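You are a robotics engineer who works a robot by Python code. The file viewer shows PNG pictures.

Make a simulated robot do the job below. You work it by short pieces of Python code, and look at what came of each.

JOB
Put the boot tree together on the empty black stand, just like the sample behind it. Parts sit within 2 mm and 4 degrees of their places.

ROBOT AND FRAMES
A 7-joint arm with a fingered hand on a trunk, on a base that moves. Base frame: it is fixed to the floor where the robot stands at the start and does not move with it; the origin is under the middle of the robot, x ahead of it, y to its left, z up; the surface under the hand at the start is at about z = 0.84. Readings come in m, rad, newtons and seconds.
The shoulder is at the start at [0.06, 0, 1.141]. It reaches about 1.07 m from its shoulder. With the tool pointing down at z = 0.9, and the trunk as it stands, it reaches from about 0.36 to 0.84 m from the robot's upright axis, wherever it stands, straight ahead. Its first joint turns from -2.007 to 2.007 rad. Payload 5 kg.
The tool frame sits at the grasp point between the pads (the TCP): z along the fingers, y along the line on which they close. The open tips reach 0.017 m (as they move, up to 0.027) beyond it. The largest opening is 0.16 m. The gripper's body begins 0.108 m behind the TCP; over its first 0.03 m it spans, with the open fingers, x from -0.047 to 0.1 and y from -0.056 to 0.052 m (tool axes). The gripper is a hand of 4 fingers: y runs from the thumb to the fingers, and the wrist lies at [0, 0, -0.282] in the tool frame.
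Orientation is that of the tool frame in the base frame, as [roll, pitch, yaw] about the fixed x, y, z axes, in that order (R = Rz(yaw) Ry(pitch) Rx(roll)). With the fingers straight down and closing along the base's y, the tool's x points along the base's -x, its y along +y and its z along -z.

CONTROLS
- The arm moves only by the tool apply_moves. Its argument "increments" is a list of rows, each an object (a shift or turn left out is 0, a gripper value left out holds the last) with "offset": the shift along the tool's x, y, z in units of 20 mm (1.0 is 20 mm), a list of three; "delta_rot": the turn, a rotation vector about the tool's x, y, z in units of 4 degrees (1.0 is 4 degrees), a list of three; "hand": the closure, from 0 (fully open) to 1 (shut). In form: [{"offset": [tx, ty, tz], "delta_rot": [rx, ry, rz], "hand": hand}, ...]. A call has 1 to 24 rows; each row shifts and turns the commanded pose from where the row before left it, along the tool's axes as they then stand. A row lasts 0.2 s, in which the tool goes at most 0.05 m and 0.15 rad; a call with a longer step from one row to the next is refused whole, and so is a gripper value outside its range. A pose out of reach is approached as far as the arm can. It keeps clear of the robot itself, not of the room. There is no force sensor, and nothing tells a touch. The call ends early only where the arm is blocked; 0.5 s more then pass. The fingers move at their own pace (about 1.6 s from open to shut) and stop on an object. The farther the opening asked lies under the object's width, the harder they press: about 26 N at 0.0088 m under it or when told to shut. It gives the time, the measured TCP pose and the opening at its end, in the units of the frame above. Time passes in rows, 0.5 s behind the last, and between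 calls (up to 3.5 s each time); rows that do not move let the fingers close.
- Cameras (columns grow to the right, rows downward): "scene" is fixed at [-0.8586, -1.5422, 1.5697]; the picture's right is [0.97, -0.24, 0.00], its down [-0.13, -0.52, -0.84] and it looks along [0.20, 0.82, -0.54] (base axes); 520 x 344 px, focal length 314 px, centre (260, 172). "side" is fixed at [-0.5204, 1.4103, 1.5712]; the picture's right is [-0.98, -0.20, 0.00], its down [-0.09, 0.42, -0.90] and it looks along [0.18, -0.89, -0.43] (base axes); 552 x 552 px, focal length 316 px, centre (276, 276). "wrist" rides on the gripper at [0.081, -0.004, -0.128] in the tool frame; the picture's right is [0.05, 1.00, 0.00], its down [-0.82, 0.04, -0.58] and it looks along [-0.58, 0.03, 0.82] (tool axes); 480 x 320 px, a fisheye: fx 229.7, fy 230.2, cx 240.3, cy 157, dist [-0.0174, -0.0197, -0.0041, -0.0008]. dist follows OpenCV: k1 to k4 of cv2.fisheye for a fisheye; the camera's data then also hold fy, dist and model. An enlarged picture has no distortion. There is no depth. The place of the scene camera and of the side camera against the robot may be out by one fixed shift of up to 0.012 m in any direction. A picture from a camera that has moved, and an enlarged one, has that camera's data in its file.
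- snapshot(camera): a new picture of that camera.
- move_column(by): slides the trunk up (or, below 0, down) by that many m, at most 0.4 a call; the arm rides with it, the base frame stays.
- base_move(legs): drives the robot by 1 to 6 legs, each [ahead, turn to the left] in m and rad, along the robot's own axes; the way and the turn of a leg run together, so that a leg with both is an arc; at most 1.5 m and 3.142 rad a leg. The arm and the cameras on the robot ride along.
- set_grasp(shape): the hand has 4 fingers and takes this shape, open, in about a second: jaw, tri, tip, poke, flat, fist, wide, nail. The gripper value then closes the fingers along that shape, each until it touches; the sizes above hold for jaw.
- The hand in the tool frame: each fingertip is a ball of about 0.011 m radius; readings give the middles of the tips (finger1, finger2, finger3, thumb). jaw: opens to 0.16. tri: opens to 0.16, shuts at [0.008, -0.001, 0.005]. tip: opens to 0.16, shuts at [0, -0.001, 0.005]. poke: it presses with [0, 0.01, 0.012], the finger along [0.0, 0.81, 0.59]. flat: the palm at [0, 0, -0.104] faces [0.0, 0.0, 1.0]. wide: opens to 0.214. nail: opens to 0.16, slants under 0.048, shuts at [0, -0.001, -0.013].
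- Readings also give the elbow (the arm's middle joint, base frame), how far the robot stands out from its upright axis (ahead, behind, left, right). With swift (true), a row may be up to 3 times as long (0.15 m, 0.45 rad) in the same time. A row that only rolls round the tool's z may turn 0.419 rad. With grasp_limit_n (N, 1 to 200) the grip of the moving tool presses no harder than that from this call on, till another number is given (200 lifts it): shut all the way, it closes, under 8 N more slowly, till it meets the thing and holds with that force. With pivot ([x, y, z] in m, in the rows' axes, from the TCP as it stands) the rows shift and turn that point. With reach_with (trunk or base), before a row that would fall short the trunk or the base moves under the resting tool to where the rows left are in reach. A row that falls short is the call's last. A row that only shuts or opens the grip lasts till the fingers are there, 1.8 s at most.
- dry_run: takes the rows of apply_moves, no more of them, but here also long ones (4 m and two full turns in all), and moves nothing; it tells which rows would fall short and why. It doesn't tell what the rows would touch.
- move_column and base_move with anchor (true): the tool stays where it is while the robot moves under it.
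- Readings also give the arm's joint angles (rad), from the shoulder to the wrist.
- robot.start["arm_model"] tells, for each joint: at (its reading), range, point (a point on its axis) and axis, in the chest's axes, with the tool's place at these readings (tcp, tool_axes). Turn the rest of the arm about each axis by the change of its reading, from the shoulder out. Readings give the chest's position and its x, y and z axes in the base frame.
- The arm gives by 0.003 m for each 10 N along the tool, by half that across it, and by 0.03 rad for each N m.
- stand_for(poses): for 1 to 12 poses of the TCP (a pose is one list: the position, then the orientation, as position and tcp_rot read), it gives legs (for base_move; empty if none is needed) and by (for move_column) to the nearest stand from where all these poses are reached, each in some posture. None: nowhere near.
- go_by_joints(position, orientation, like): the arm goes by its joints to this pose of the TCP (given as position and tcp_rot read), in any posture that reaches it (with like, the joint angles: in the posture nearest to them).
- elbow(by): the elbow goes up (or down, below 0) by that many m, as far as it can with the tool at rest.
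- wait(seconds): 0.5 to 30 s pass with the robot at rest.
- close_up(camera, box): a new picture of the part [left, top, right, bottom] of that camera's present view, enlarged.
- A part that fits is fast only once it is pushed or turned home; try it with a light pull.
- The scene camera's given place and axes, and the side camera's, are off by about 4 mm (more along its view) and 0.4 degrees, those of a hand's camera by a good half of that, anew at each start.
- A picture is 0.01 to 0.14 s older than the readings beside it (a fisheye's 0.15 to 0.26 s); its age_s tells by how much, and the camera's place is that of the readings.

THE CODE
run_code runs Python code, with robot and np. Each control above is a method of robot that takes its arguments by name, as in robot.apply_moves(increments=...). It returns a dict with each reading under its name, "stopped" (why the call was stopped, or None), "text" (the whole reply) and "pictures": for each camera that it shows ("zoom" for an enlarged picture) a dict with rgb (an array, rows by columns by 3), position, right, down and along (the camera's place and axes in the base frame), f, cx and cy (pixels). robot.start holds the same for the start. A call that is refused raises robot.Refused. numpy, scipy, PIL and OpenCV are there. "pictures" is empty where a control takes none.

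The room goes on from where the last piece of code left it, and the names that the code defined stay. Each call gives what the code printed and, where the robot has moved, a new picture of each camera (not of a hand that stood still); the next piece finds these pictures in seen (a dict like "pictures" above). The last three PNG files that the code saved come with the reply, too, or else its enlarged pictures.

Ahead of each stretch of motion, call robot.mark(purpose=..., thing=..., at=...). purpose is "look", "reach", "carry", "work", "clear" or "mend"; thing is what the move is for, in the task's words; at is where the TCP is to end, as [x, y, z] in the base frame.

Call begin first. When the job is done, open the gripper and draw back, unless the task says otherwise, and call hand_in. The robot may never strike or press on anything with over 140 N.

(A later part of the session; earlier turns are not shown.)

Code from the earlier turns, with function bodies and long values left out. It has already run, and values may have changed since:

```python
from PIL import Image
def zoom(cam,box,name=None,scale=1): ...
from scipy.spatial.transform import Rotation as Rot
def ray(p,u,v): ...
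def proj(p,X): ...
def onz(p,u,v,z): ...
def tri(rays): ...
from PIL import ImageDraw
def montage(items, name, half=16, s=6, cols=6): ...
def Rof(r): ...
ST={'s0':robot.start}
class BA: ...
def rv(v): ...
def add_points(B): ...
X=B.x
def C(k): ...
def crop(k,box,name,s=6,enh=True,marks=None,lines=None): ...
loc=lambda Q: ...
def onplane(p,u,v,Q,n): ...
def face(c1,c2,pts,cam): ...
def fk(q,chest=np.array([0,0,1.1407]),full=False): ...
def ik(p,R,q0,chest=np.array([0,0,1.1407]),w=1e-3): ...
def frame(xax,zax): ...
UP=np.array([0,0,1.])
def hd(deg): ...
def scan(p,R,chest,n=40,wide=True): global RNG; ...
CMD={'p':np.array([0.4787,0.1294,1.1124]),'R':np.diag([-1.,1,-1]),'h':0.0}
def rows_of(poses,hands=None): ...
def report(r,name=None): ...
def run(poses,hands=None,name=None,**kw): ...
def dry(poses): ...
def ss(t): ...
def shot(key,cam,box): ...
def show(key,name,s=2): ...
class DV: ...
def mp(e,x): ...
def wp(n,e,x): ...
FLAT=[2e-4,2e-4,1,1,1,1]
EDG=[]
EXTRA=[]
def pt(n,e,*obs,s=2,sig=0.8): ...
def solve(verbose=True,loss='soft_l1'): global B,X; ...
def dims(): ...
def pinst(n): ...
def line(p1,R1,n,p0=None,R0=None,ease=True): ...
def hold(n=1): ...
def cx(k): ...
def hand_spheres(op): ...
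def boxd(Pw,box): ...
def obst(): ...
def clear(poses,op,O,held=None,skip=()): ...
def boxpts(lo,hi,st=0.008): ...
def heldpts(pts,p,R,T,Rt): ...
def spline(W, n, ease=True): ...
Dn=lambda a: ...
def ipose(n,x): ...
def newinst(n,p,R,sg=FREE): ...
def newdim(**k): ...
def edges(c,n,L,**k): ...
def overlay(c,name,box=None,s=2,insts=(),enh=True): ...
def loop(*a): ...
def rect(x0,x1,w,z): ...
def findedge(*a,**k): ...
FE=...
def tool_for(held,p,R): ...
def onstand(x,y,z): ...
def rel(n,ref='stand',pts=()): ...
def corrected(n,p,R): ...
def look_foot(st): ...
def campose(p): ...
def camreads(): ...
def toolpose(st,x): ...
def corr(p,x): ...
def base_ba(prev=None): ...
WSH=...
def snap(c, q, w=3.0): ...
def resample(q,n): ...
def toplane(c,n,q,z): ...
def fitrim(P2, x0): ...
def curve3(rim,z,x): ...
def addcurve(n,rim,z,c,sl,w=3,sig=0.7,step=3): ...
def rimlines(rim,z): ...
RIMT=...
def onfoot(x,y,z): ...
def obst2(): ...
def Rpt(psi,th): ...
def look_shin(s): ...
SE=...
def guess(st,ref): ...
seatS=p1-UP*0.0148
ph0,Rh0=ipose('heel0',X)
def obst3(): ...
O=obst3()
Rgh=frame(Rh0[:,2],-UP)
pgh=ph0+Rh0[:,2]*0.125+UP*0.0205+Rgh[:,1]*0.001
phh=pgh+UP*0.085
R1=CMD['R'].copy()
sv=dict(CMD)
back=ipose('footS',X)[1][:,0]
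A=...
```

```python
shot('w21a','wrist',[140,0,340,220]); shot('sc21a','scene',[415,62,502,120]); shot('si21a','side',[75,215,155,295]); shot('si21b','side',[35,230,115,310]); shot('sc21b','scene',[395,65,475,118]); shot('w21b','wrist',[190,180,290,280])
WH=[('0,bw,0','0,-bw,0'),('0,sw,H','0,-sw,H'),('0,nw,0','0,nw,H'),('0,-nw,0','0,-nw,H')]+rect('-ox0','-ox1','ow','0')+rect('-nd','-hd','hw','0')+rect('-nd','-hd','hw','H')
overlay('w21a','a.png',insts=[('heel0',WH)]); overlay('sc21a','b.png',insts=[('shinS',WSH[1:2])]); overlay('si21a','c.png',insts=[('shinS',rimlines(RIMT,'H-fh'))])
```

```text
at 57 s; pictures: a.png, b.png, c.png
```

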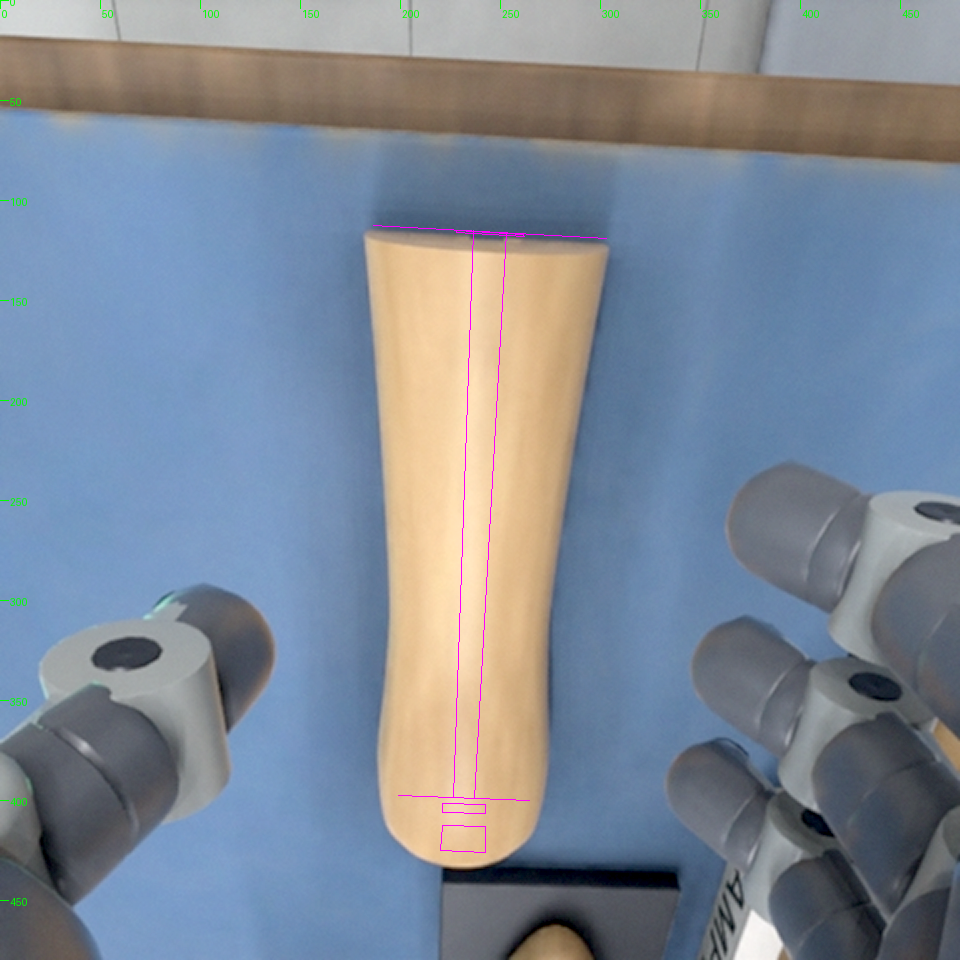

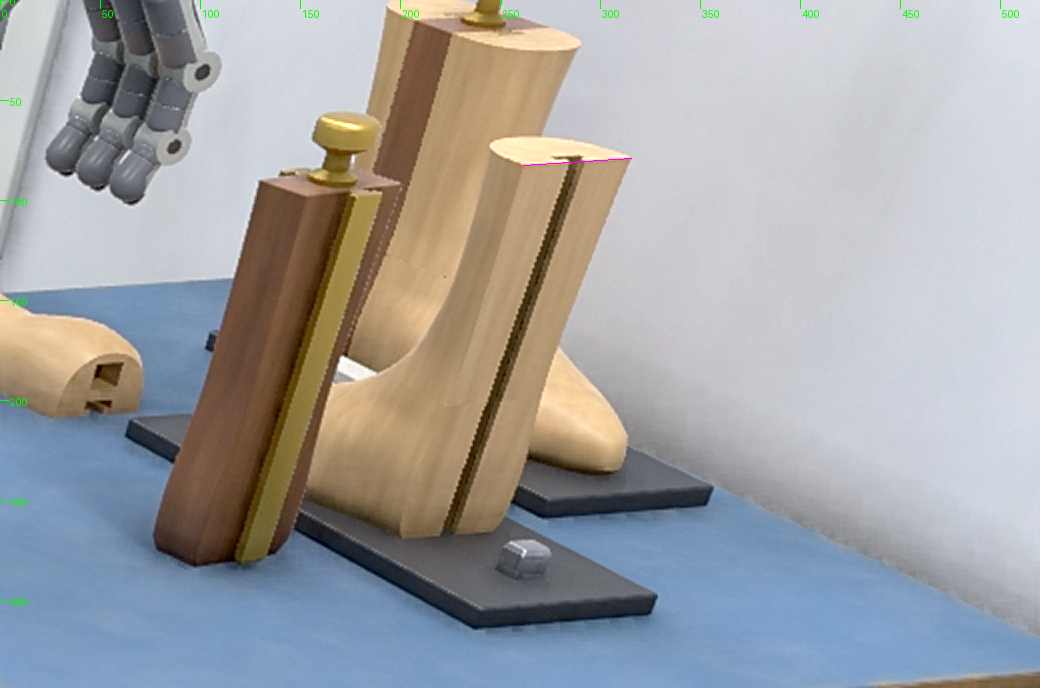

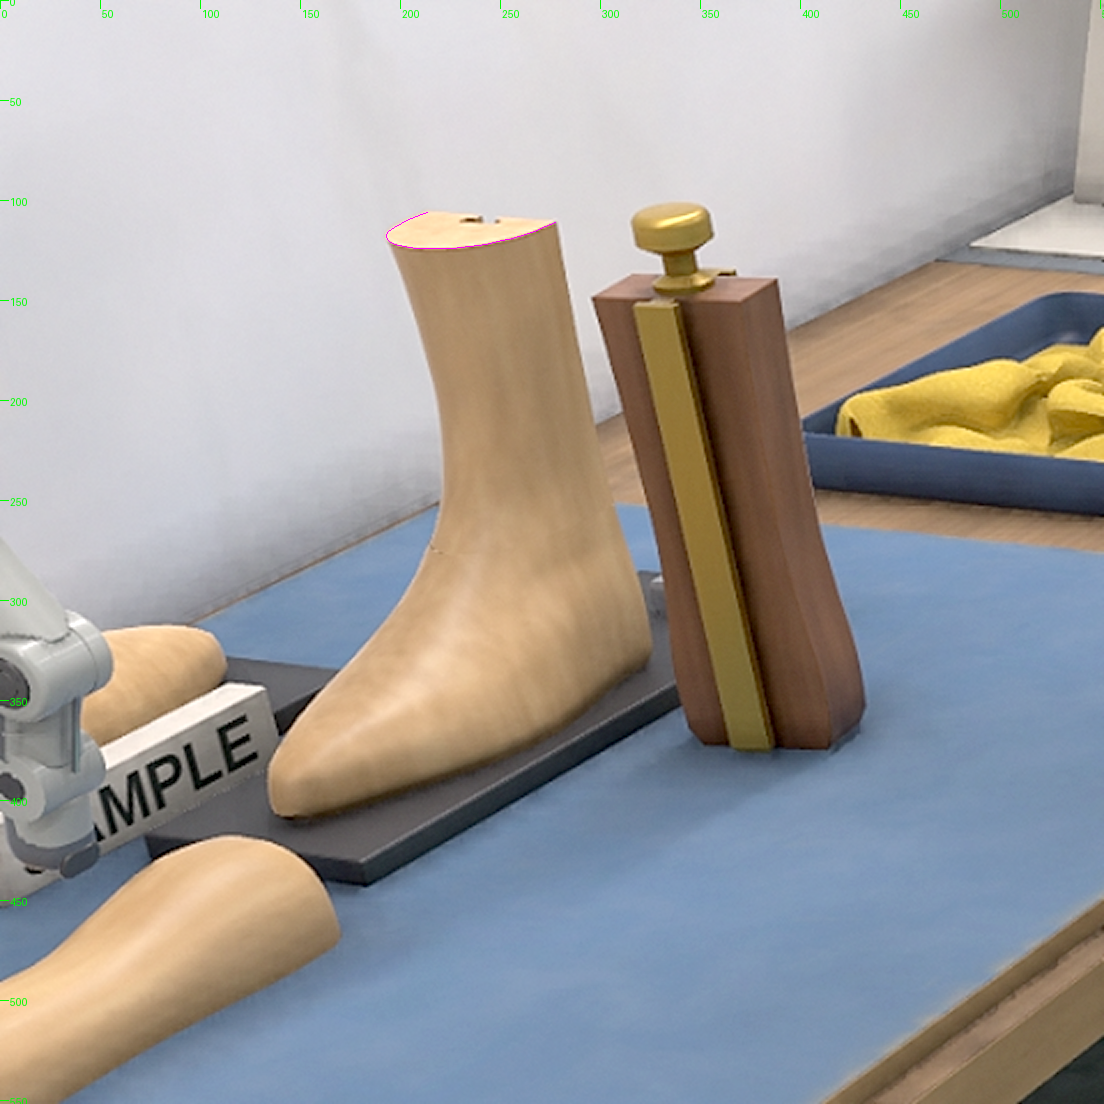

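```python
pgh=pgh-Rgh[:,1]*0.0013-UP*0.0005
robot.mark(purpose='reach',thing='back piece of the boot tree',at=[float(a) for a in pgh])
r=run(line(pgh,Rgh,7)+[(pgh,Rgh)],[None]*7+[1.0],'s22'); X['pose s22']=np.zeros(6)
```

```text
t 60.6 stopped None pos [0.6751, 0.3026, 0.8727] meas-cmd mm [0.6 0.2 1. ] mrad [-4.4 -6.4 -1.1] open 0.0492
 q [-0.476, 0.937, -0.031, 1.218, -0.291, 1.155, 0.187] elbow [0.356, 0.1532, 1.3378] chest [0.0004, 0.0012, 1.1416]
 tips [[0.0305, 0.0353, 0.0053], [0.0003, 0.0353, 0.0054], [-0.0306, 0.0346, 0.006], [-0.0001, -0.0375, 0.0044]]
 fk-cmd [1.2 0.7 2. ] [-3.4 -4.2 -2.9]
at 61 s; pictures: scene, wrist, side
```

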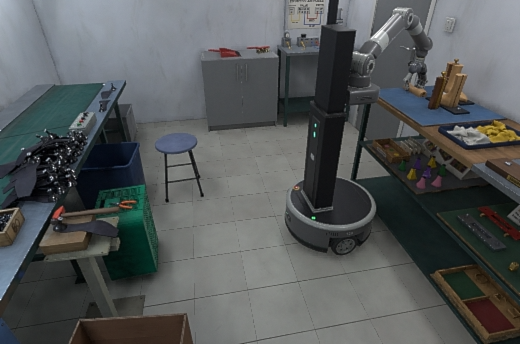

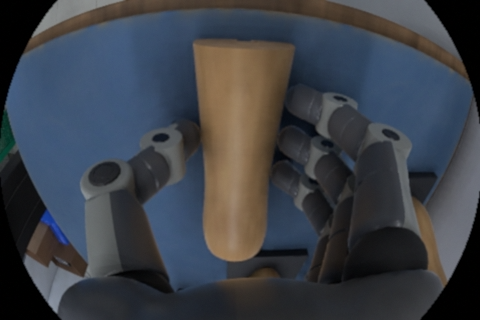

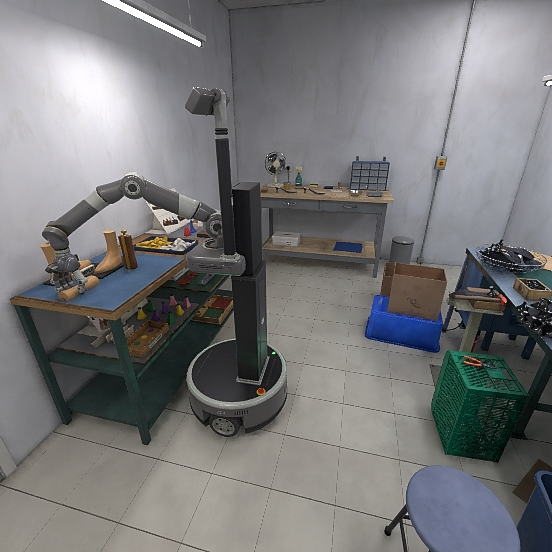

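```python
BOXH=[130,0,360,270]
shot('w22a','wrist',BOXH); shot('sc22a','scene',[395,65,475,118]); shot('si22a','side',[35,230,115,310]); shot('w22b','wrist',[185,0,305,90])
overlay('w22a','a.png',insts=[('heel0',WH)]); overlay('sc22a','b.png',(60,60,260,240),5,insts=[('heel0',WH)]); overlay('si22a','c.png',(120,380,300,520),5.5,insts=[('heel0',WH)])
```

```text
at 61 s; pictures: a.png, b.png, c.png
```

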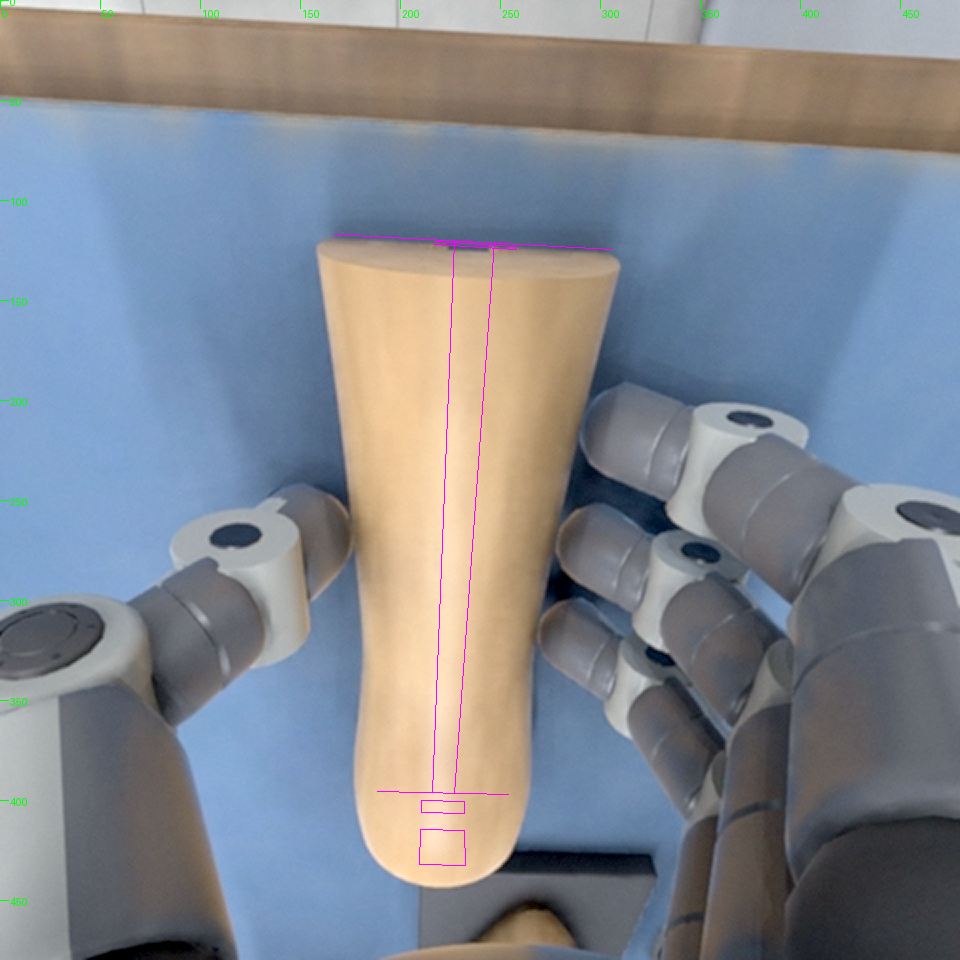

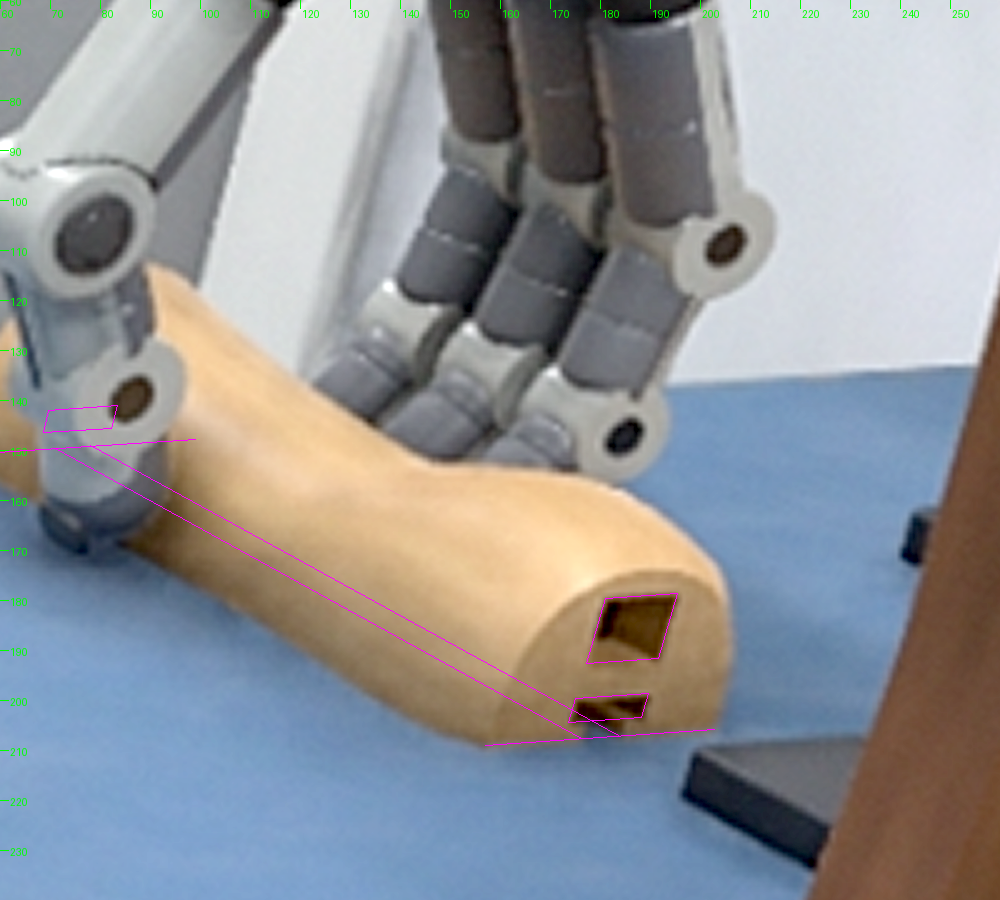

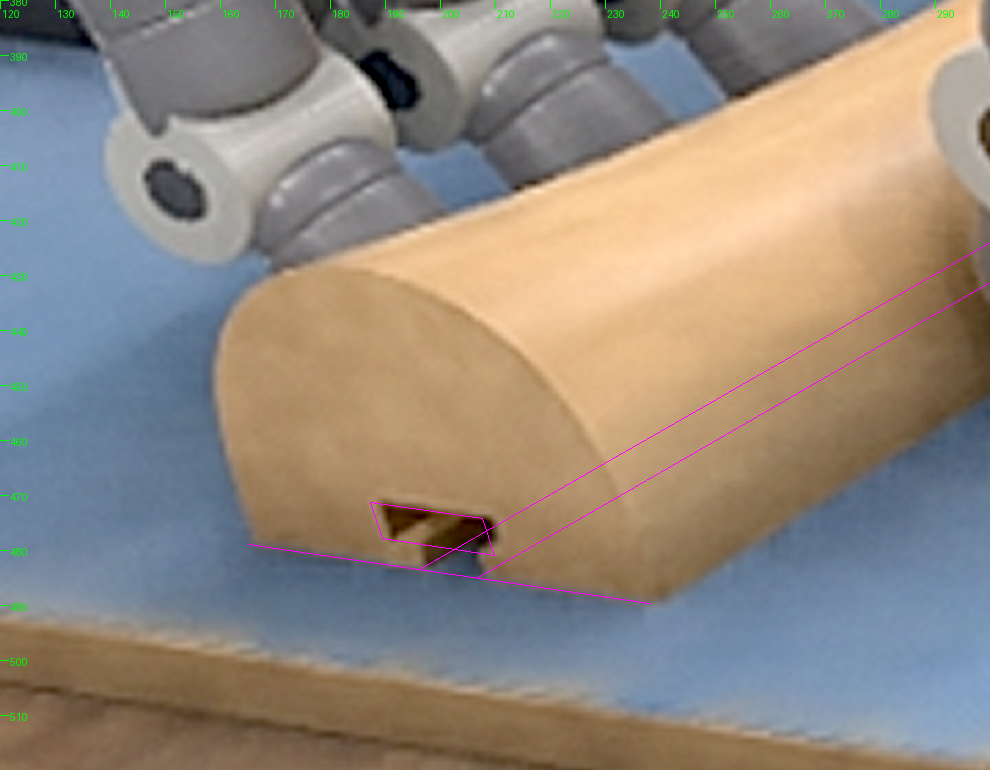

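```python
T,R=toolpose('s22',{}); a,A_=ipose('heel0',X); newinst('heelH',R.T@(a-T),R.T@A_)
HB=rect('-ox0','-ox1','ow','0')+[('0,bw,0','0,nw,0'),('0,-bw,0','0,-nw,0'),('-hd,hw,0','-hd,-hw,0')]
HT=[('0,sw,H','0,nw,H'),('0,-sw,H','0,-nw,H'),('-hd,hw,H','-hd,-hw,H')]
for e,u,v in [('-hd,-hw,H',189,470.8),('-hd,hw,H',209.5,474),('0,-sw,H',166.5,479),('0,sw,H',238.5,489.5),('0,-nw,H',197,483),('0,nw,H',208.3,484.8)]: pt('heelH@s22',e,('si22a',u,v),s=1)
edges('sc22a','heelH@s22',HB,w=2,sig=0.4); edges('si22a','heelH@s22',HT,w=2,sig=0.4); edges('sc1','heel0',HB,w=2,sig=0.4)
edges('sc21a','shinS',SE[:4],w=2,sig=0.4); addcurve('shinS',RIMT,'H-fh','si21a',slice(30,75),w=2,sig=0.6); edges('si21a','shinS',SE[2:4],w=2,sig=0.5)
EXTRA.append(('shinS on foot',lambda x:np.r_[(ipose('footS',x)[1].T@(ipose('shinS',x)[0]-wp('footS','0,0,fh',x)))/[3e-4,2e-4,1e-4],Rot.from_matrix(ipose('footS',x)[1].T@ipose('shinS',x)[1]).as_rotvec()/[1e-3,1e-3,5e-3]]))
EXTRA.append(('heelH on mat',lambda x:np.array([wp('heelH@s22',e,x)[2]-x['zm'][0] for e in('0,25,0','0,-25,0','0,0,H')])/3e-4))
solve(False)
q=snap('si22a',resample([(166.3,478),(161,463),(158.8,447),(163,435),(172,429.7),(182,428.3),(197,431.5),(213,441),(227,457),(234,473),(238,488)],40),2)
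RIMH=fitrim(toplane('si22a','heelH@s22',q,X['D H'][0])*[-1,1,1],12)*[-1,1]; print(RIMH[::8].round(1).tolist())
q=snap('sc22a',resample([(158,208),(161,196),(168,184),(178,176.3),(189,173.7),(199,176),(205,183),(206,194),(203.5,205)],30),1.5)
RIMHB=fitrim(toplane('sc22a','heelH@s22',q,0)*[-1,1,1],10)*[-1,1]; print(RIMHB[::8].round(1).tolist())
WH2=WH+rimlines(RIMH,'H')+rimlines(RIMHB,'0')
overlay('w22b','a.png',(0,150,480,400),2.3,insts=[('heelH@s22',WH2)]); crop('w22b',(0,150,480,400),'b.png',2.3); dims()
```

```text
sc22a heelH@s22 [(0.4, 0.5, 0.03), (0.3, -0.3, 0.05), (-0.1, 0.1, 0.06), (-0.2, -2.5, 0.33), (0.5, 0.7, 0.08), (-0.3, -0.2, 0.02), (0.8, -0.1, 0.04)]
si22a heelH@s22 [(0.1, -0.2, 0.05), (-0.2, 0.2, 0.06), (0.2, 0.0, 0.07)]
sc1 heel0 [(0.2, 0.6, 0.02), (0.3, -0.3, 0.07), (-0.3, 0.3, 0.05), (-0.1, -2.8, 0.63), (0.7, -0.1, 0.15), (-0.5, -0.2, 0.14), (0.9, -0.2, 0.09)]
sc21a shinS [(0.3, -0.3, 0.12), (0.2, -0.3, 0.07), (-0.1, 0.1, 0.12), (0.3, -0.2, 0.09)]
curve shinS H-fh si21a 30 15 [ 0.1  0.   0.1 -0.2  0.1  0.2  0.1 -0.1  0.1  0.1  0.1  0.1 -0.1 -0.1  0.1]
si21a shinS [(0.3, 0.4, 0.18), (0.4, 2.5, 0.34)]
rim rms 0.353 th max 1.94
[[-0.6, -29.9], [-12.6, -29.2], [-23.8, -27.2], [-33.3, -20.9], [-39.8, -11.3], [-42.1, 0.0], [-39.8, 11.3], [-33.3, 20.9], [-23.8, 27.2], [-12.6, 29.2], [-0.6, 29.9]]
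rim rms 0.177 th max 1.89
[[-1.4, -25.8], [-11.5, -25.4], [-20.9, -23.4], [-28.8, -17.8], [-33.9, -9.5], [-35.6, 0.0], [-33.9, 9.5], [-28.8, 17.8], [-20.9, 23.4], [-11.5, 25.4], [-1.4, 25.8]]
sL=139.1(0.2), sW=49.0(0.2), sT=11.8(0.3), lx0=-12.3(0.4), lx1=42.4(0.4), lw=9.9(0.1), lh=13.3(0.3), c=1.4(0.1), px0=-110.2(0.4), px1=-96.4(0.4), pw=7.8(0.1), ph=15.4(0.4), fh=70.1(0.1), fw=27.1(0.1), fb=25.6(0.7), nw=4.2(0.1), nd=3.7(0.1), hw=8.3(0.1), hd=8.7(0.1), tx0=15.8(0.2), tx1=33.9(0.1), tw=8.9(0.0), th=12.8(0.1), H=190.0(0.3), sw=29.6(0.2), mx0=16.2(0.2), mx1=34.2(0.2), mw=9.1(0.1), bw=25.9(0.6), ox0=16.4(0.3), ox1=29.9(0.2), ow=8.1(0.2), kt=14.7(0.1), rw=8.1(0.1), rn=4.0(0.3), rd0=4.5(0.3), rd1=9.0(0.3), kx=-64.7(0.3), cz=3.0(0.1), cs=1.4(0.1), toex=171.3(0.5), toez=16.3(2.8), sW2=49.4(0.2)
at 61 s; pictures: a.png, b.png
```

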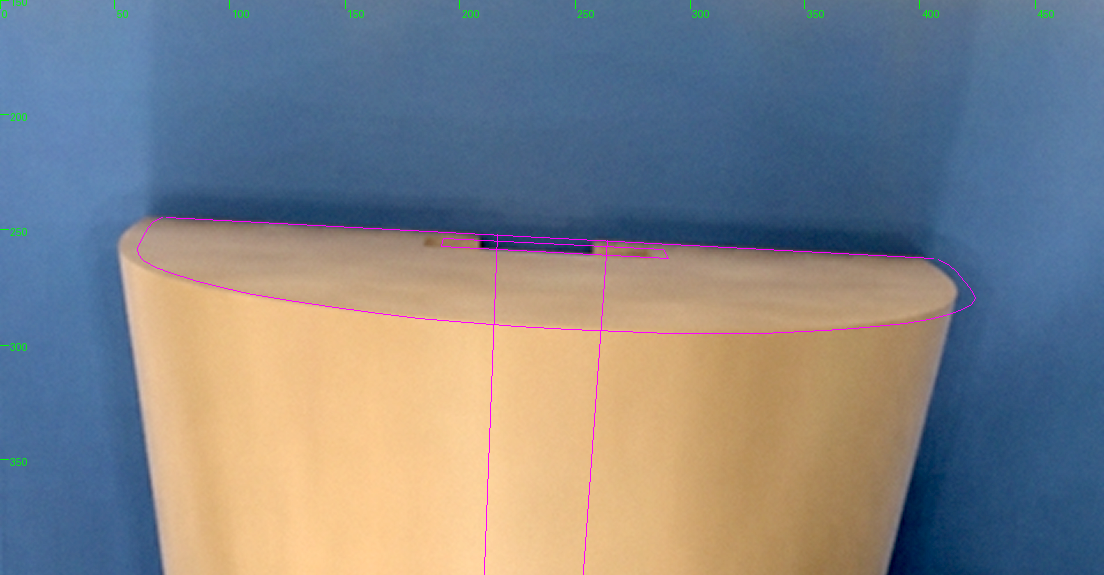

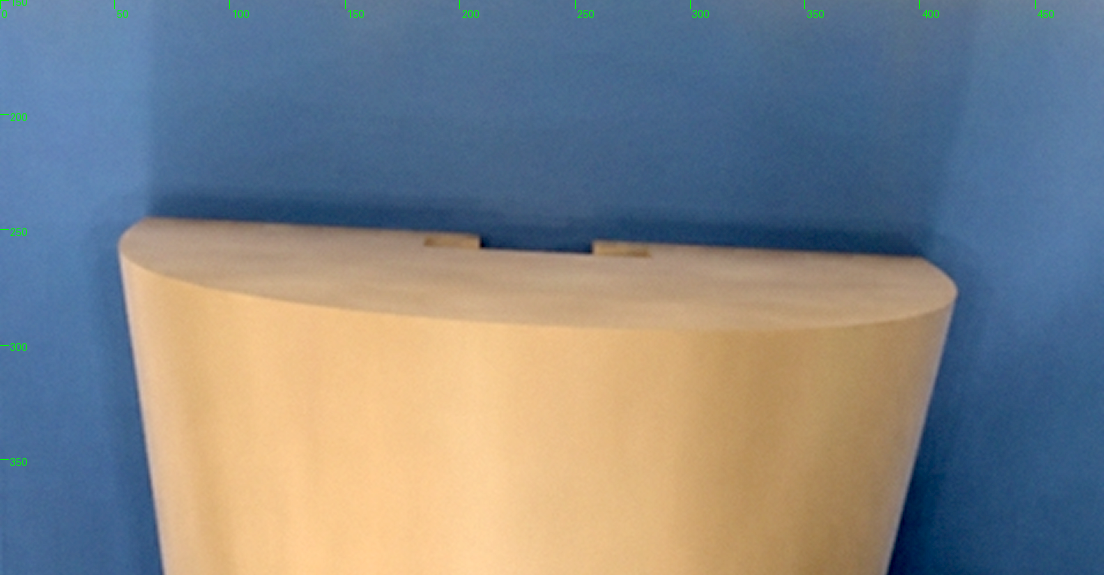

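```python
RIMH=RIMT*[-1,1]; WH2=WH+rimlines(RIMH,'H')+rimlines(RIMHB,'0')
EDG[:]=[e for e in EDG if not(e[1]=='-ox0,-(ow),0' and e[2]=='-ox0,ow,0') and not(e[3]=='si21a' and e[1]=='0,-sw,H-fh')]
for e,u,v in [('0,sw,H',63,245.3),('0,-sw,H',401,262.3),('0,nw,H',208.5,252.7),('0,-nw,H',258,255.2)]: pt('heelH@s22',e,('w22b',u,v),s=1,sig=1.2)
solve(False); addcurve('heelH@s22',RIMH,'H','w22b',slice(14,67),w=3,sig=1.2); solve(); pinst('heelH')
# outline of the heel's lower half as seen from the wrist, for later differential checks
q=snap('w22a',resample(np.array([(352,500),(359,590),(363,670),(356,760),(360,825),(385,870),(440,888),(495,870),(523,825),(530,760),(533,680),(545,600)])/2,60),3)
p,R=ipose('heelH@s22',X); dep=np.interp(q[:,1],[250,340,400,430,444],[-10,-10,-16,-32,-46])
SILH=np.array([R.T@(onplane(C('w22a'),u,v,p+R[:,0]*d*1e-3,R[:,0])-p) for (u,v),d in zip(q,dep)]); print((SILH[::5]*1000).round(1).tolist())
O=obst3(); del O['heel']
heelpts=boxpts([-.047,-.032,0],[0,.032,.19]); HH=heldpts(heelpts,*ipose('heelH',X),np.zeros(3),np.eye(3))
XH=-103.3+23.15
pT,RT=tool_for('heelH',*onstand(XH,0,20.5)); print(pT,RT)
A1=spline([(0.14,CMD['p']+[0,0,0.04],CMD['R']),(0.36,[0.68,0.27,1.03],CMD['R']),(0.58,[0.69,0.17,1.115],Rpt(87,0)),(0.8,[0.695,0.03,1.13],Rpt(87,-14)),(1,[0.695,-0.08,1.11],Rpt(87,-48))],19,ease=False)
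sv=dict(CMD); CMD['p'],CMD['R']=A1[-1]
A2=spline([(0.35,[0.695,-0.115,1.075],Rpt(87,-77)),(0.6,pT+[0,-0.01,0.032],RT),(0.85,pT+[0,-0.002,0.007],RT),(1,pT,RT)],12,ease=False); CMD.update(sv)
clear(A1+A2+[(pT-UP*0.022,RT)],0.05,O,HH)
rows=rows_of(A1+A2); print([(round(float(np.linalg.norm(a['offset'])*20)),round(float(np.linalg.norm(a['delta_rot'])*np.radians(4)),2)) for a in rows])
print(robot.dry_run(increments=rows_of(A1[::2]+A2[1::2]+[(pT-UP*0.024,RT)]))['text'])
q=np.array(ST['s22']['joint angles'])
for i,(p,R) in enumerate(A1+A2):
    q,e=ik(p,R,q)
    if i%5==0: print(i,q.round(2),round(e,4),fk(q,full=True)[2][3].round(2))
```

```text
curve heelH@s22 H w22b 14 18 [-0.6  3.  -1.4 -1.4 -1.7 -1.8 -1.9 -2.6 -2.5 -2.4 -2.4 -2.4 -2.5 -2.5 -2.3 -2.2 -2.1  1.6]
cost 192.23839198894274 n 1104 vars 281
  big prior pose s2 [-0.5  0.3 -1.1 -0.4 -0.4  3.3]
  big stand sL,sW,0 sc1 [ 0.9 -2.7]
  big heel0 0,sw,H w3 [-2.6 -0.6]
  big stand px0+cs,-pw+cs,ph sc1 [2.9 0.3]
  big curve heelH@s22 H w22b 14 3.148736638577862
heelH [-0.1258 -0.0012  0.0202] x [ 0.003  -0.0053  1.    ] z [ 1.     -0.0029 -0.003 ] hdg x -60.32 z -0.16 sd [4.8 1.5 2.1 0.3 0.4 0.6]
[[-10.0, 26.9, 133.8], [-10.0, 25.9, 110.1], [-10.0, 25.5, 86.6], [-11.4, 27.6, 60.5], [-14.7, 30.3, 31.8], [-26.5, 26.2, 12.1], [-43.3, 9.3, 15.6], [-42.6, -11.9, 16.1], [-25.0, -27.2, 15.5], [-14.5, -30.0, 36.8], [-11.2, -27.2, 64.9], [-10.0, -26.9, 90.7]]
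[ 0.6969 -0.0991  1.0098] [[ 0.003   0.9985  0.0544]
 [ 0.0029 -0.0544  0.9985]
 [ 1.     -0.0029 -0.0031]]
hand-tray 14@31; hand-table 7@0; hand-foot 38@31; hand-shinS 31@30; held-key 53@13; held-stand -1@31; held-pegs -4@31; held-table 5@0; held-foot 29@30; held-shinS 28@16
[(12, 0.0), (16, 0.0), (19, 0.0), (27, 0.0), (32, 0.0), (33, 0.0), (29, 0.0), (31, 0.0), (34, 0.0), (34, 0.0), (31, 0.0), (31, 0.06), (35, 0.06), (36, 0.06), (34, 0.06), (31, 0.14), (30, 0.16), (29, 0.16), (29, 0.16), (15, 0.12), (13, 0.12), (11, 0.12), (10, 0.12), (10, 0.08), (12, 0.07), (11, 0.07), (10, 0.01), (10, 0.0), (8, 0.0), (5, 0.0), (3, 0.0)]
every row is in reach
fingertips at the last pose, as now bent (base frame): [[0.732, -0.095, 1.016], [0.732, -0.095, 0.986], [0.731, -0.095, 0.956], [0.659, -0.093, 0.986]]
0 [-0.47  0.92 -0.03  1.22 -0.3   1.18  0.17] 0.0 [0.36 0.15 1.34]
5 [-0.45  0.77 -0.05  1.16 -0.38  1.43  0.05] 0.0 [0.33 0.13 1.39]
10 [-0.31  0.63 -0.08  1.13 -0.45  1.66 -0.21] 0.0 [0.31 0.08 1.43]
15 [ 0.14  0.58 -0.01  1.22 -0.12  1.67 -0.68] 0.0 [ 0.3  -0.04  1.44]
20 [ 0.61  0.95  0.2   1.02  0.08  2.1  -1.23] 0.0 [ 0.34 -0.19  1.34]
25 [ 0.72  1.28  0.37  0.88  0.1   2.35 -1.43] 0.0 [ 0.36 -0.24  1.22]
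30 [ 0.7   1.34  0.36  0.87  0.11  2.32 -1.45] 0.0 [ 0.36 -0.24  1.2 ]
at 61 s; pictures: scene, wrist, side
```

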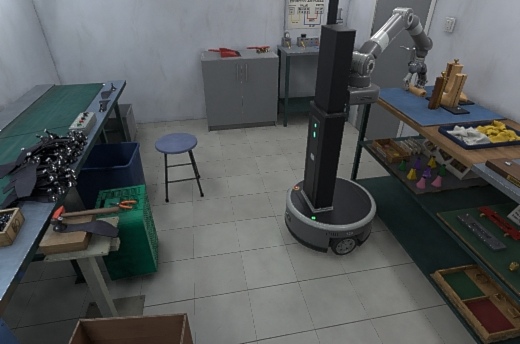

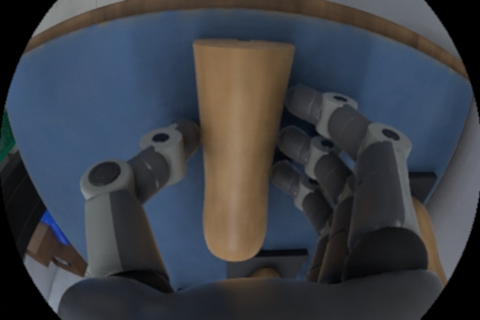

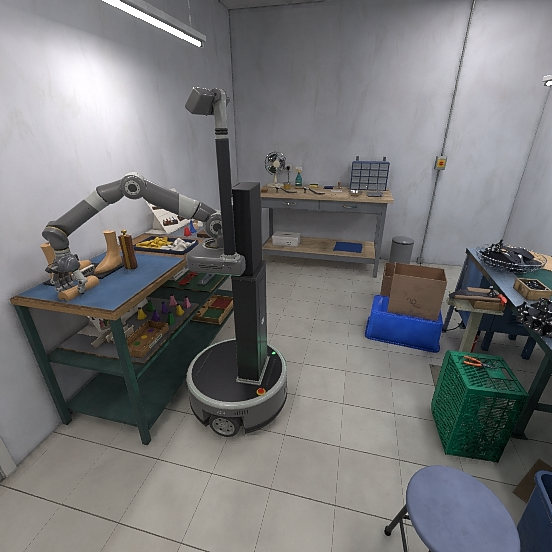

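```python
robot.mark(purpose='carry',thing='back piece of the boot tree',at=[float(a) for a in pT-UP*0.0205])
p0=CMD['p'].copy(); R1=CMD['R'].copy()
r=run([(p0+UP*d,R1) for d in(0.006,0.02,0.04)],None,'s23'); X['pose s23']=np.zeros(6)
shot('w23a','wrist',BOXH)
def sil_overlay(c,n,name):
    im=overlay(c,None,insts=[(n,WH2[:2]+rimlines(RIMH,'H'))]); p,R=ipose(n,X); d=ImageDraw.Draw(im); q=proj(C(c),p+SILH@R.T)
    for a in q*2: d.ellipse([a[0]-1.5,a[1]-1.5,a[0]+1.5,a[1]+1.5],outline=(255,0,0))
    im.save(name)
sil_overlay('w23a','heelH@s23','a.png')
```

```text
t 61.7 stopped None pos [0.6737, 0.3018, 0.9115] meas-cmd mm [-0.8 -0.6 -0.2] mrad [-4.4 -6.4 -1.1] open 0.0227
 q [-0.48, 0.883, -0.035, 1.215, -0.312, 1.227, 0.161] elbow [0.346, 0.149, 1.3564] chest [0.0004, 0.0012, 1.1415]
 tips [[0.0293, 0.0155, 0.0032], [-0.0002, 0.0153, 0.0025], [-0.03, 0.0161, 0.003], [-0.0001, -0.0105, -0.0029]]
 fk-cmd [-1.   1.1 -0. ] [-3.4 -2.  -0.4]
at 62 s; pictures: scene, wrist, side, a.png
```

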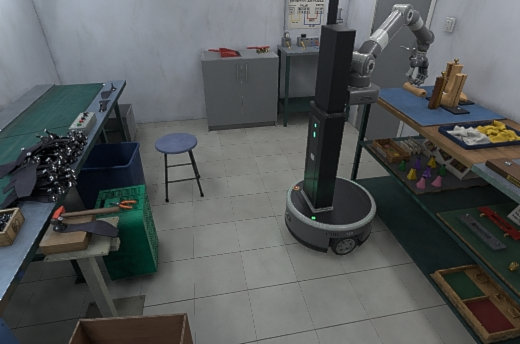

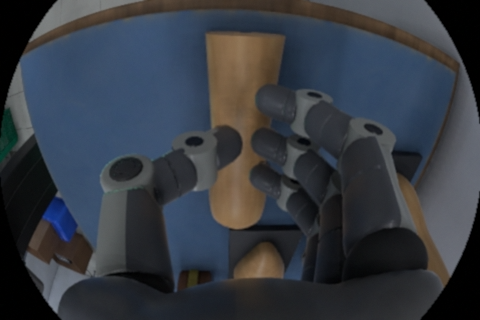

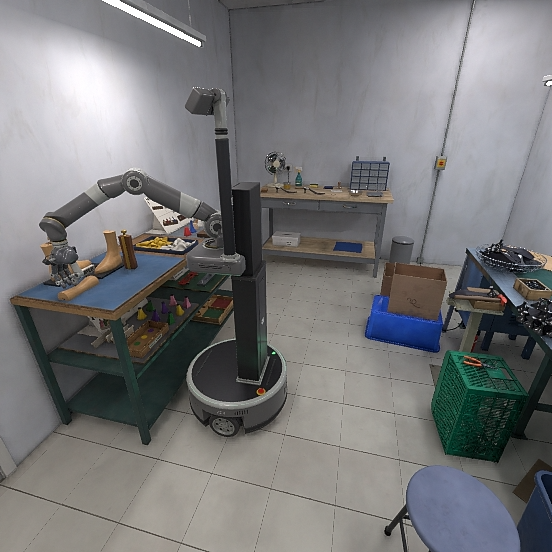

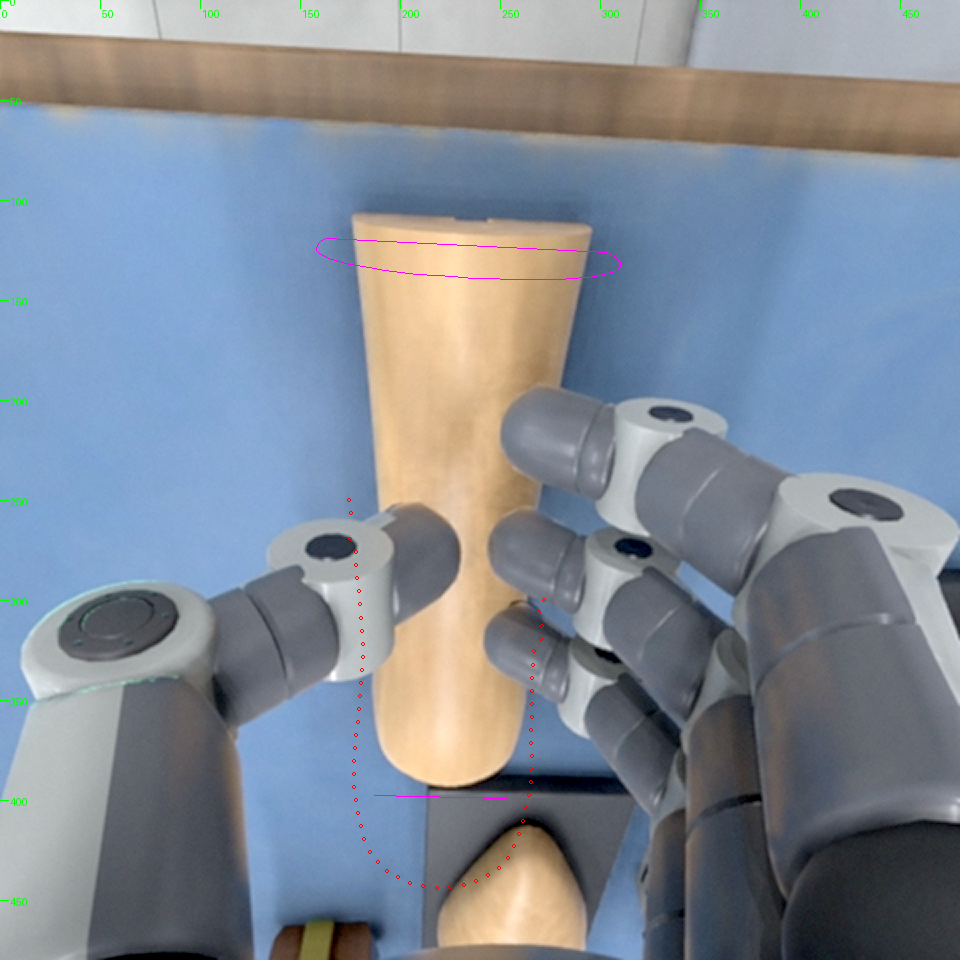

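```python
shot('w23a','wrist',BOXH); shot('sc23a','scene',[395,65,475,118]); shot('si23a','side',[35,230,115,310])
edges('sc23a','heelH@s22',HB,w=3,add=False); edges('si23a','heelH@s22',HT,w=3,add=False)
ims=[crop('w15a',(120,200,360,420),None,2.2),crop('w16a',(120,200,360,420),None,2.2),crop('w22a',(120,160,360,380),None,2.2),crop('si22a',(230,330,470,550),None,2.2)]
M=Image.new('RGB',(1056,968))
for i,m in enumerate(ims): M.paste(m,((i%2)*528,(i//2)*484))
M.save('a.png'); show('si23a','b.png')
Q,e=tri([ray(C('scT'),745/2,121/2),ray(C('si1'),362/2,320/2)]); print('cloth corner',Q,e)
Q,e=tri([ray(C('scT'),120/2,186/2),ray(C('si3a'),905/2,568/2)]); print('tray corner',Q,e)
Q,e=tri([ray(C('scT'),310/2,181/2),ray(C('si3a'),850/2,366/2)]); print('white cloth',Q,e)
```

```text
sc23a heelH@s22 [(-0.4, 0.6, 0.09), (-0.7, -0.3, 0.04), (0.6, -0.3, 0.05), (0.6, -2.4, 0.39), (-0.7, 0.1, 0.13), (0.9, -0.1, 0.03), (-0.7, 0.2, 0.09)]
si23a heelH@s22 [(-1.7, 0.0, 0.04), (1.7, 0.2, 0.06), (-1.5, 0.1, 0.05)]
cloth corner [ 0.741  -0.3032  0.883 ] [np.float64(0.004439746652659047), np.float64(0.004439746652658704)]
tray corner [ 0.415  -0.2818  0.8702] [np.float64(0.0015206669374654273), np.float64(0.0015206669374655864)]
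white cloth [ 0.4562 -0.3491  0.9134] [np.float64(0.015506052835898676), np.float64(0.015506052835898624)]
at 62 s; pictures: a.png, b.png
```

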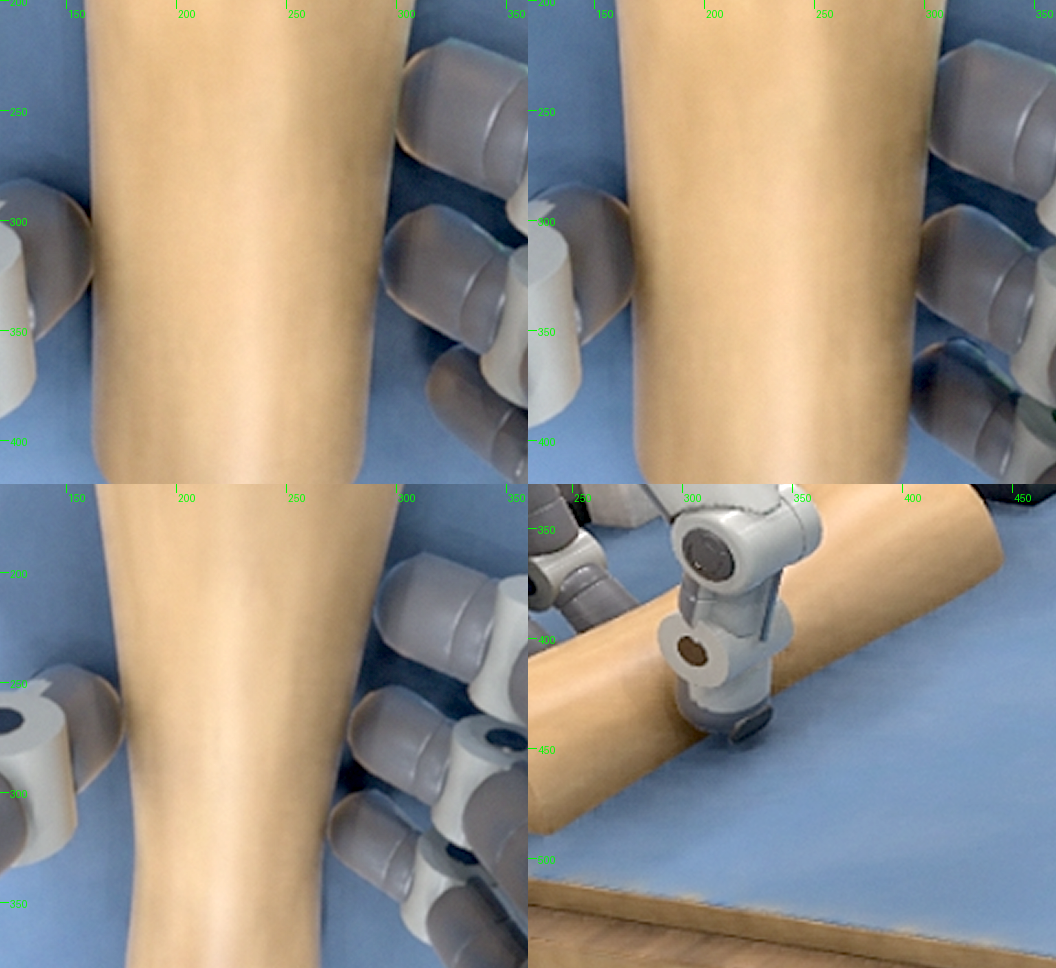

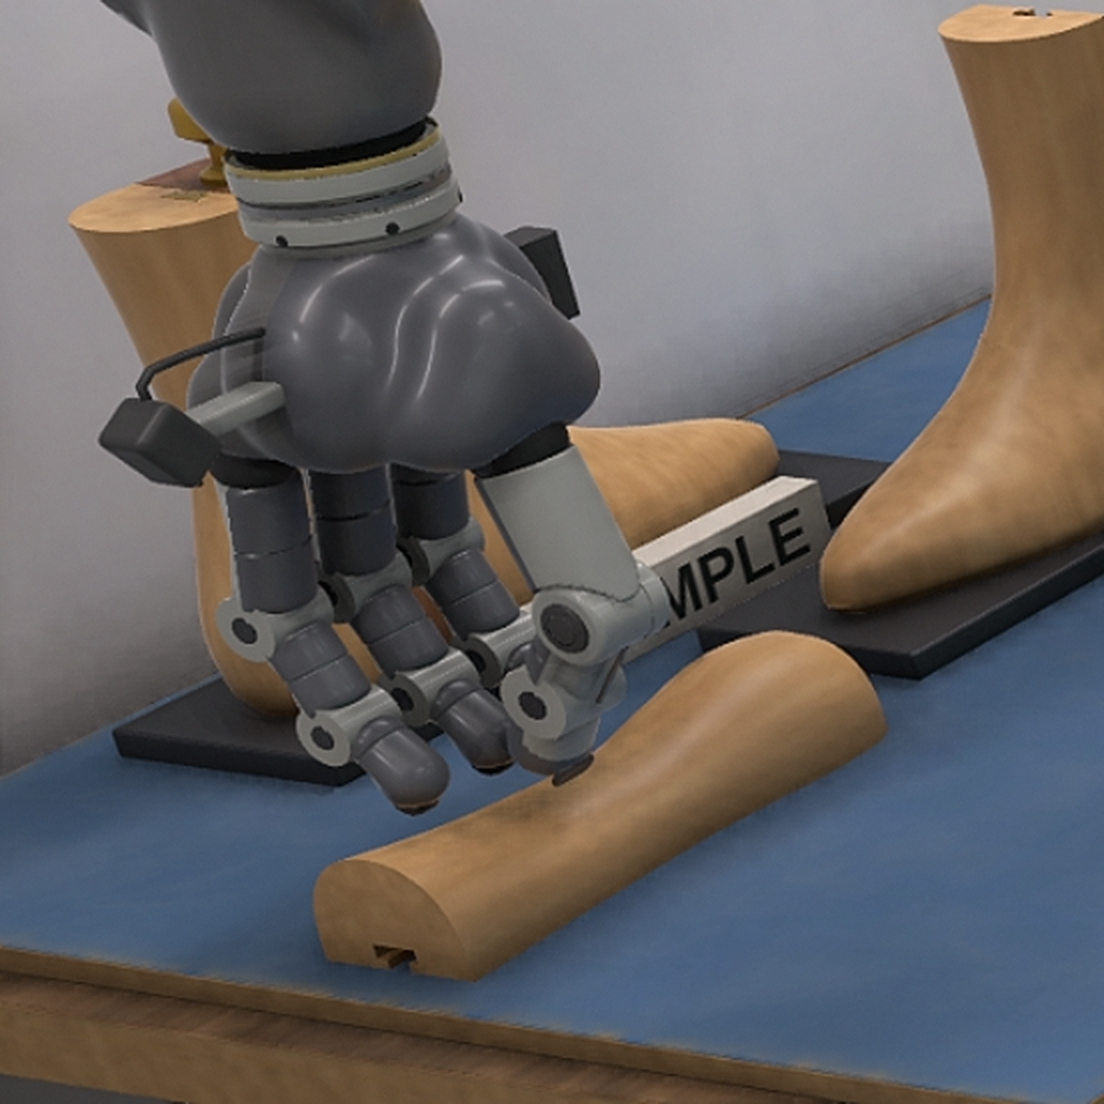

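```python
p,R=ipose('heelH@s22',X); newinst('heelb0',p+R[:,2]*0.002,ipose('heel0',X)[1],FLAT)
edges('sc23a','heelb0',HB[:3]+HB[4:],w=2.5,sig=0.4); edges('si23a','heelb0',HT,w=2.5,sig=0.4)
for e,u,v in [('0,nw,H',454,218),('0,-nw,H',489,219.5)]: pt('heelb0',e,('w23a',u,v),sig=1)
pt('heelb0','-hd,-hw,H',('si23a',373,944),sig=1.5); pt('heelb0','0,sw,H',('si23a',474,982),sig=1.5)
solve(False); pinst('heelb0'); print(X['zm'],toolpose('s22',X)[0],toolpose('s15',X)[0],toolpose('s23',X)[0],CMD['p'])
ph0,Rh0=ipose('heelb0',X)
Rgh=frame(Rh0[:,2],-UP)@rv([0,np.radians(-1.0),0])@rv([np.radians(-1.0),0,0])
print('tool z',Rgh[:,2],'tool y',Rgh[:,1],'tool x',Rgh[:,0])
pgh=ph0+Rh0[:,2]*0.095+Rgh[:,1]*0.001; pgh[2]=0.8701
for t in ([0.03,0.036,0.006],[0,0.036,0.006],[-0.03,0.036,0.006],[0,-0.037,0.004]): print((pgh+Rgh@t)[2]-X['zm'])
```

```text
sc23a heelb0 [(0.9, 0.7, 0.1), (0.0, -0.3, 0.03), (-0.7, -0.3, 0.03), (0.0, -0.0, 0.15), (0.1, -0.1, 0.06), (0.1, 0.2, 0.14)]
si23a heelb0 [(0.1, -0.1, 0.05), (0.1, 0.2, 0.02), (0.2, 0.0, 0.08)]
heelb0 [0.6684 0.1787 0.8516] x [-0.  0. -1.] z [0.0479 0.9989 0.    ] hdg x 94.80 z 87.25 sd [0.2 0.2 3.7 0.5 0.4 0.3]
[0.8516] [0.6755 0.3024 0.8715] [0.4445 0.0054 0.872 ] [0.674  0.3021 0.9112] [0.6745 0.3024 0.9117]
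tool z [ 0.0166 -0.0183 -0.9997] tool y [ 0.9987 -0.0476  0.0174] tool x [ 0.0479  0.9987 -0.0175]
[0.0126]
[0.0132]
[0.0137]
[0.0139]
at 62 s; pictures: none, as the robot has not moved
```

```python
pgh[2]=0.8703
robot.mark(purpose='mend',thing='back piece of the boot tree',at=[float(a) for a in pgh])
A=hold(1)+spline([(0.55,pgh+UP*0.022+Rh0[:,2]*0.004,Rgh),(1,pgh,Rgh)],6)+[(pgh,Rgh)]*2
r=run(A,[0.55]*8+[1.0],'s24'); X['pose s24']=np.zeros(6)
shot('w24a','wrist',BOXH); shot('sc24a','scene',[395,65,475,118]); shot('si24a','side',[35,230,115,310])
robot.mark(purpose='carry',thing='back piece of the boot tree',at=[0.697,-0.099,0.959])
r=run([(pgh+UP*d,Rgh) for d in(0.001,0.002,0.003,0.004,0.005)],None,'s25'); X['pose s25']=np.zeros(6)
```

```text
t 66.8 stopped None pos [0.6739, 0.2728, 0.8712] meas-cmd mm [-0.  -0.7  0.9] mrad [3.8 6.7 4.1] open 0.0481
 q [-0.449, 0.904, -0.035, 1.292, -0.288, 1.107, 0.164] elbow [0.3565, 0.1434, 1.3502] chest [0.0001, 0.0011, 1.1416]
 tips [[0.0298, 0.0332, 0.0056], [-0.0001, 0.0307, 0.0068], [-0.0302, 0.0316, 0.0053], [-0.0002, -0.0393, 0.0035]]
 fk-cmd [-1.6  1.1  0.2] [2.2 8.5 4.6]
t 67.9 stopped None pos [0.6744, 0.2742, 0.8755] meas-cmd mm [0.5 0.7 0.2] mrad [ 1.5  1.8 -0.9] open 0.0482
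 q [-0.45, 0.897, -0.038, 1.29, -0.29, 1.11, 0.166] elbow [0.3547, 0.1396, 1.3504] chest [0.0005, 0.0012, 1.1416]
 tips [[0.0298, 0.0332, 0.0056], [-0.0001, 0.0307, 0.0068], [-0.0302, 0.0316, 0.0053], [-0.0002, -0.0393, 0.0035]]
 fk-cmd [1.3 0.8 0.7] [2.2 1.2 1.4]
at 68 s; pictures: scene, wrist, side, 179_zoom.png, 180_zoom.png, 181_zoom.png
```

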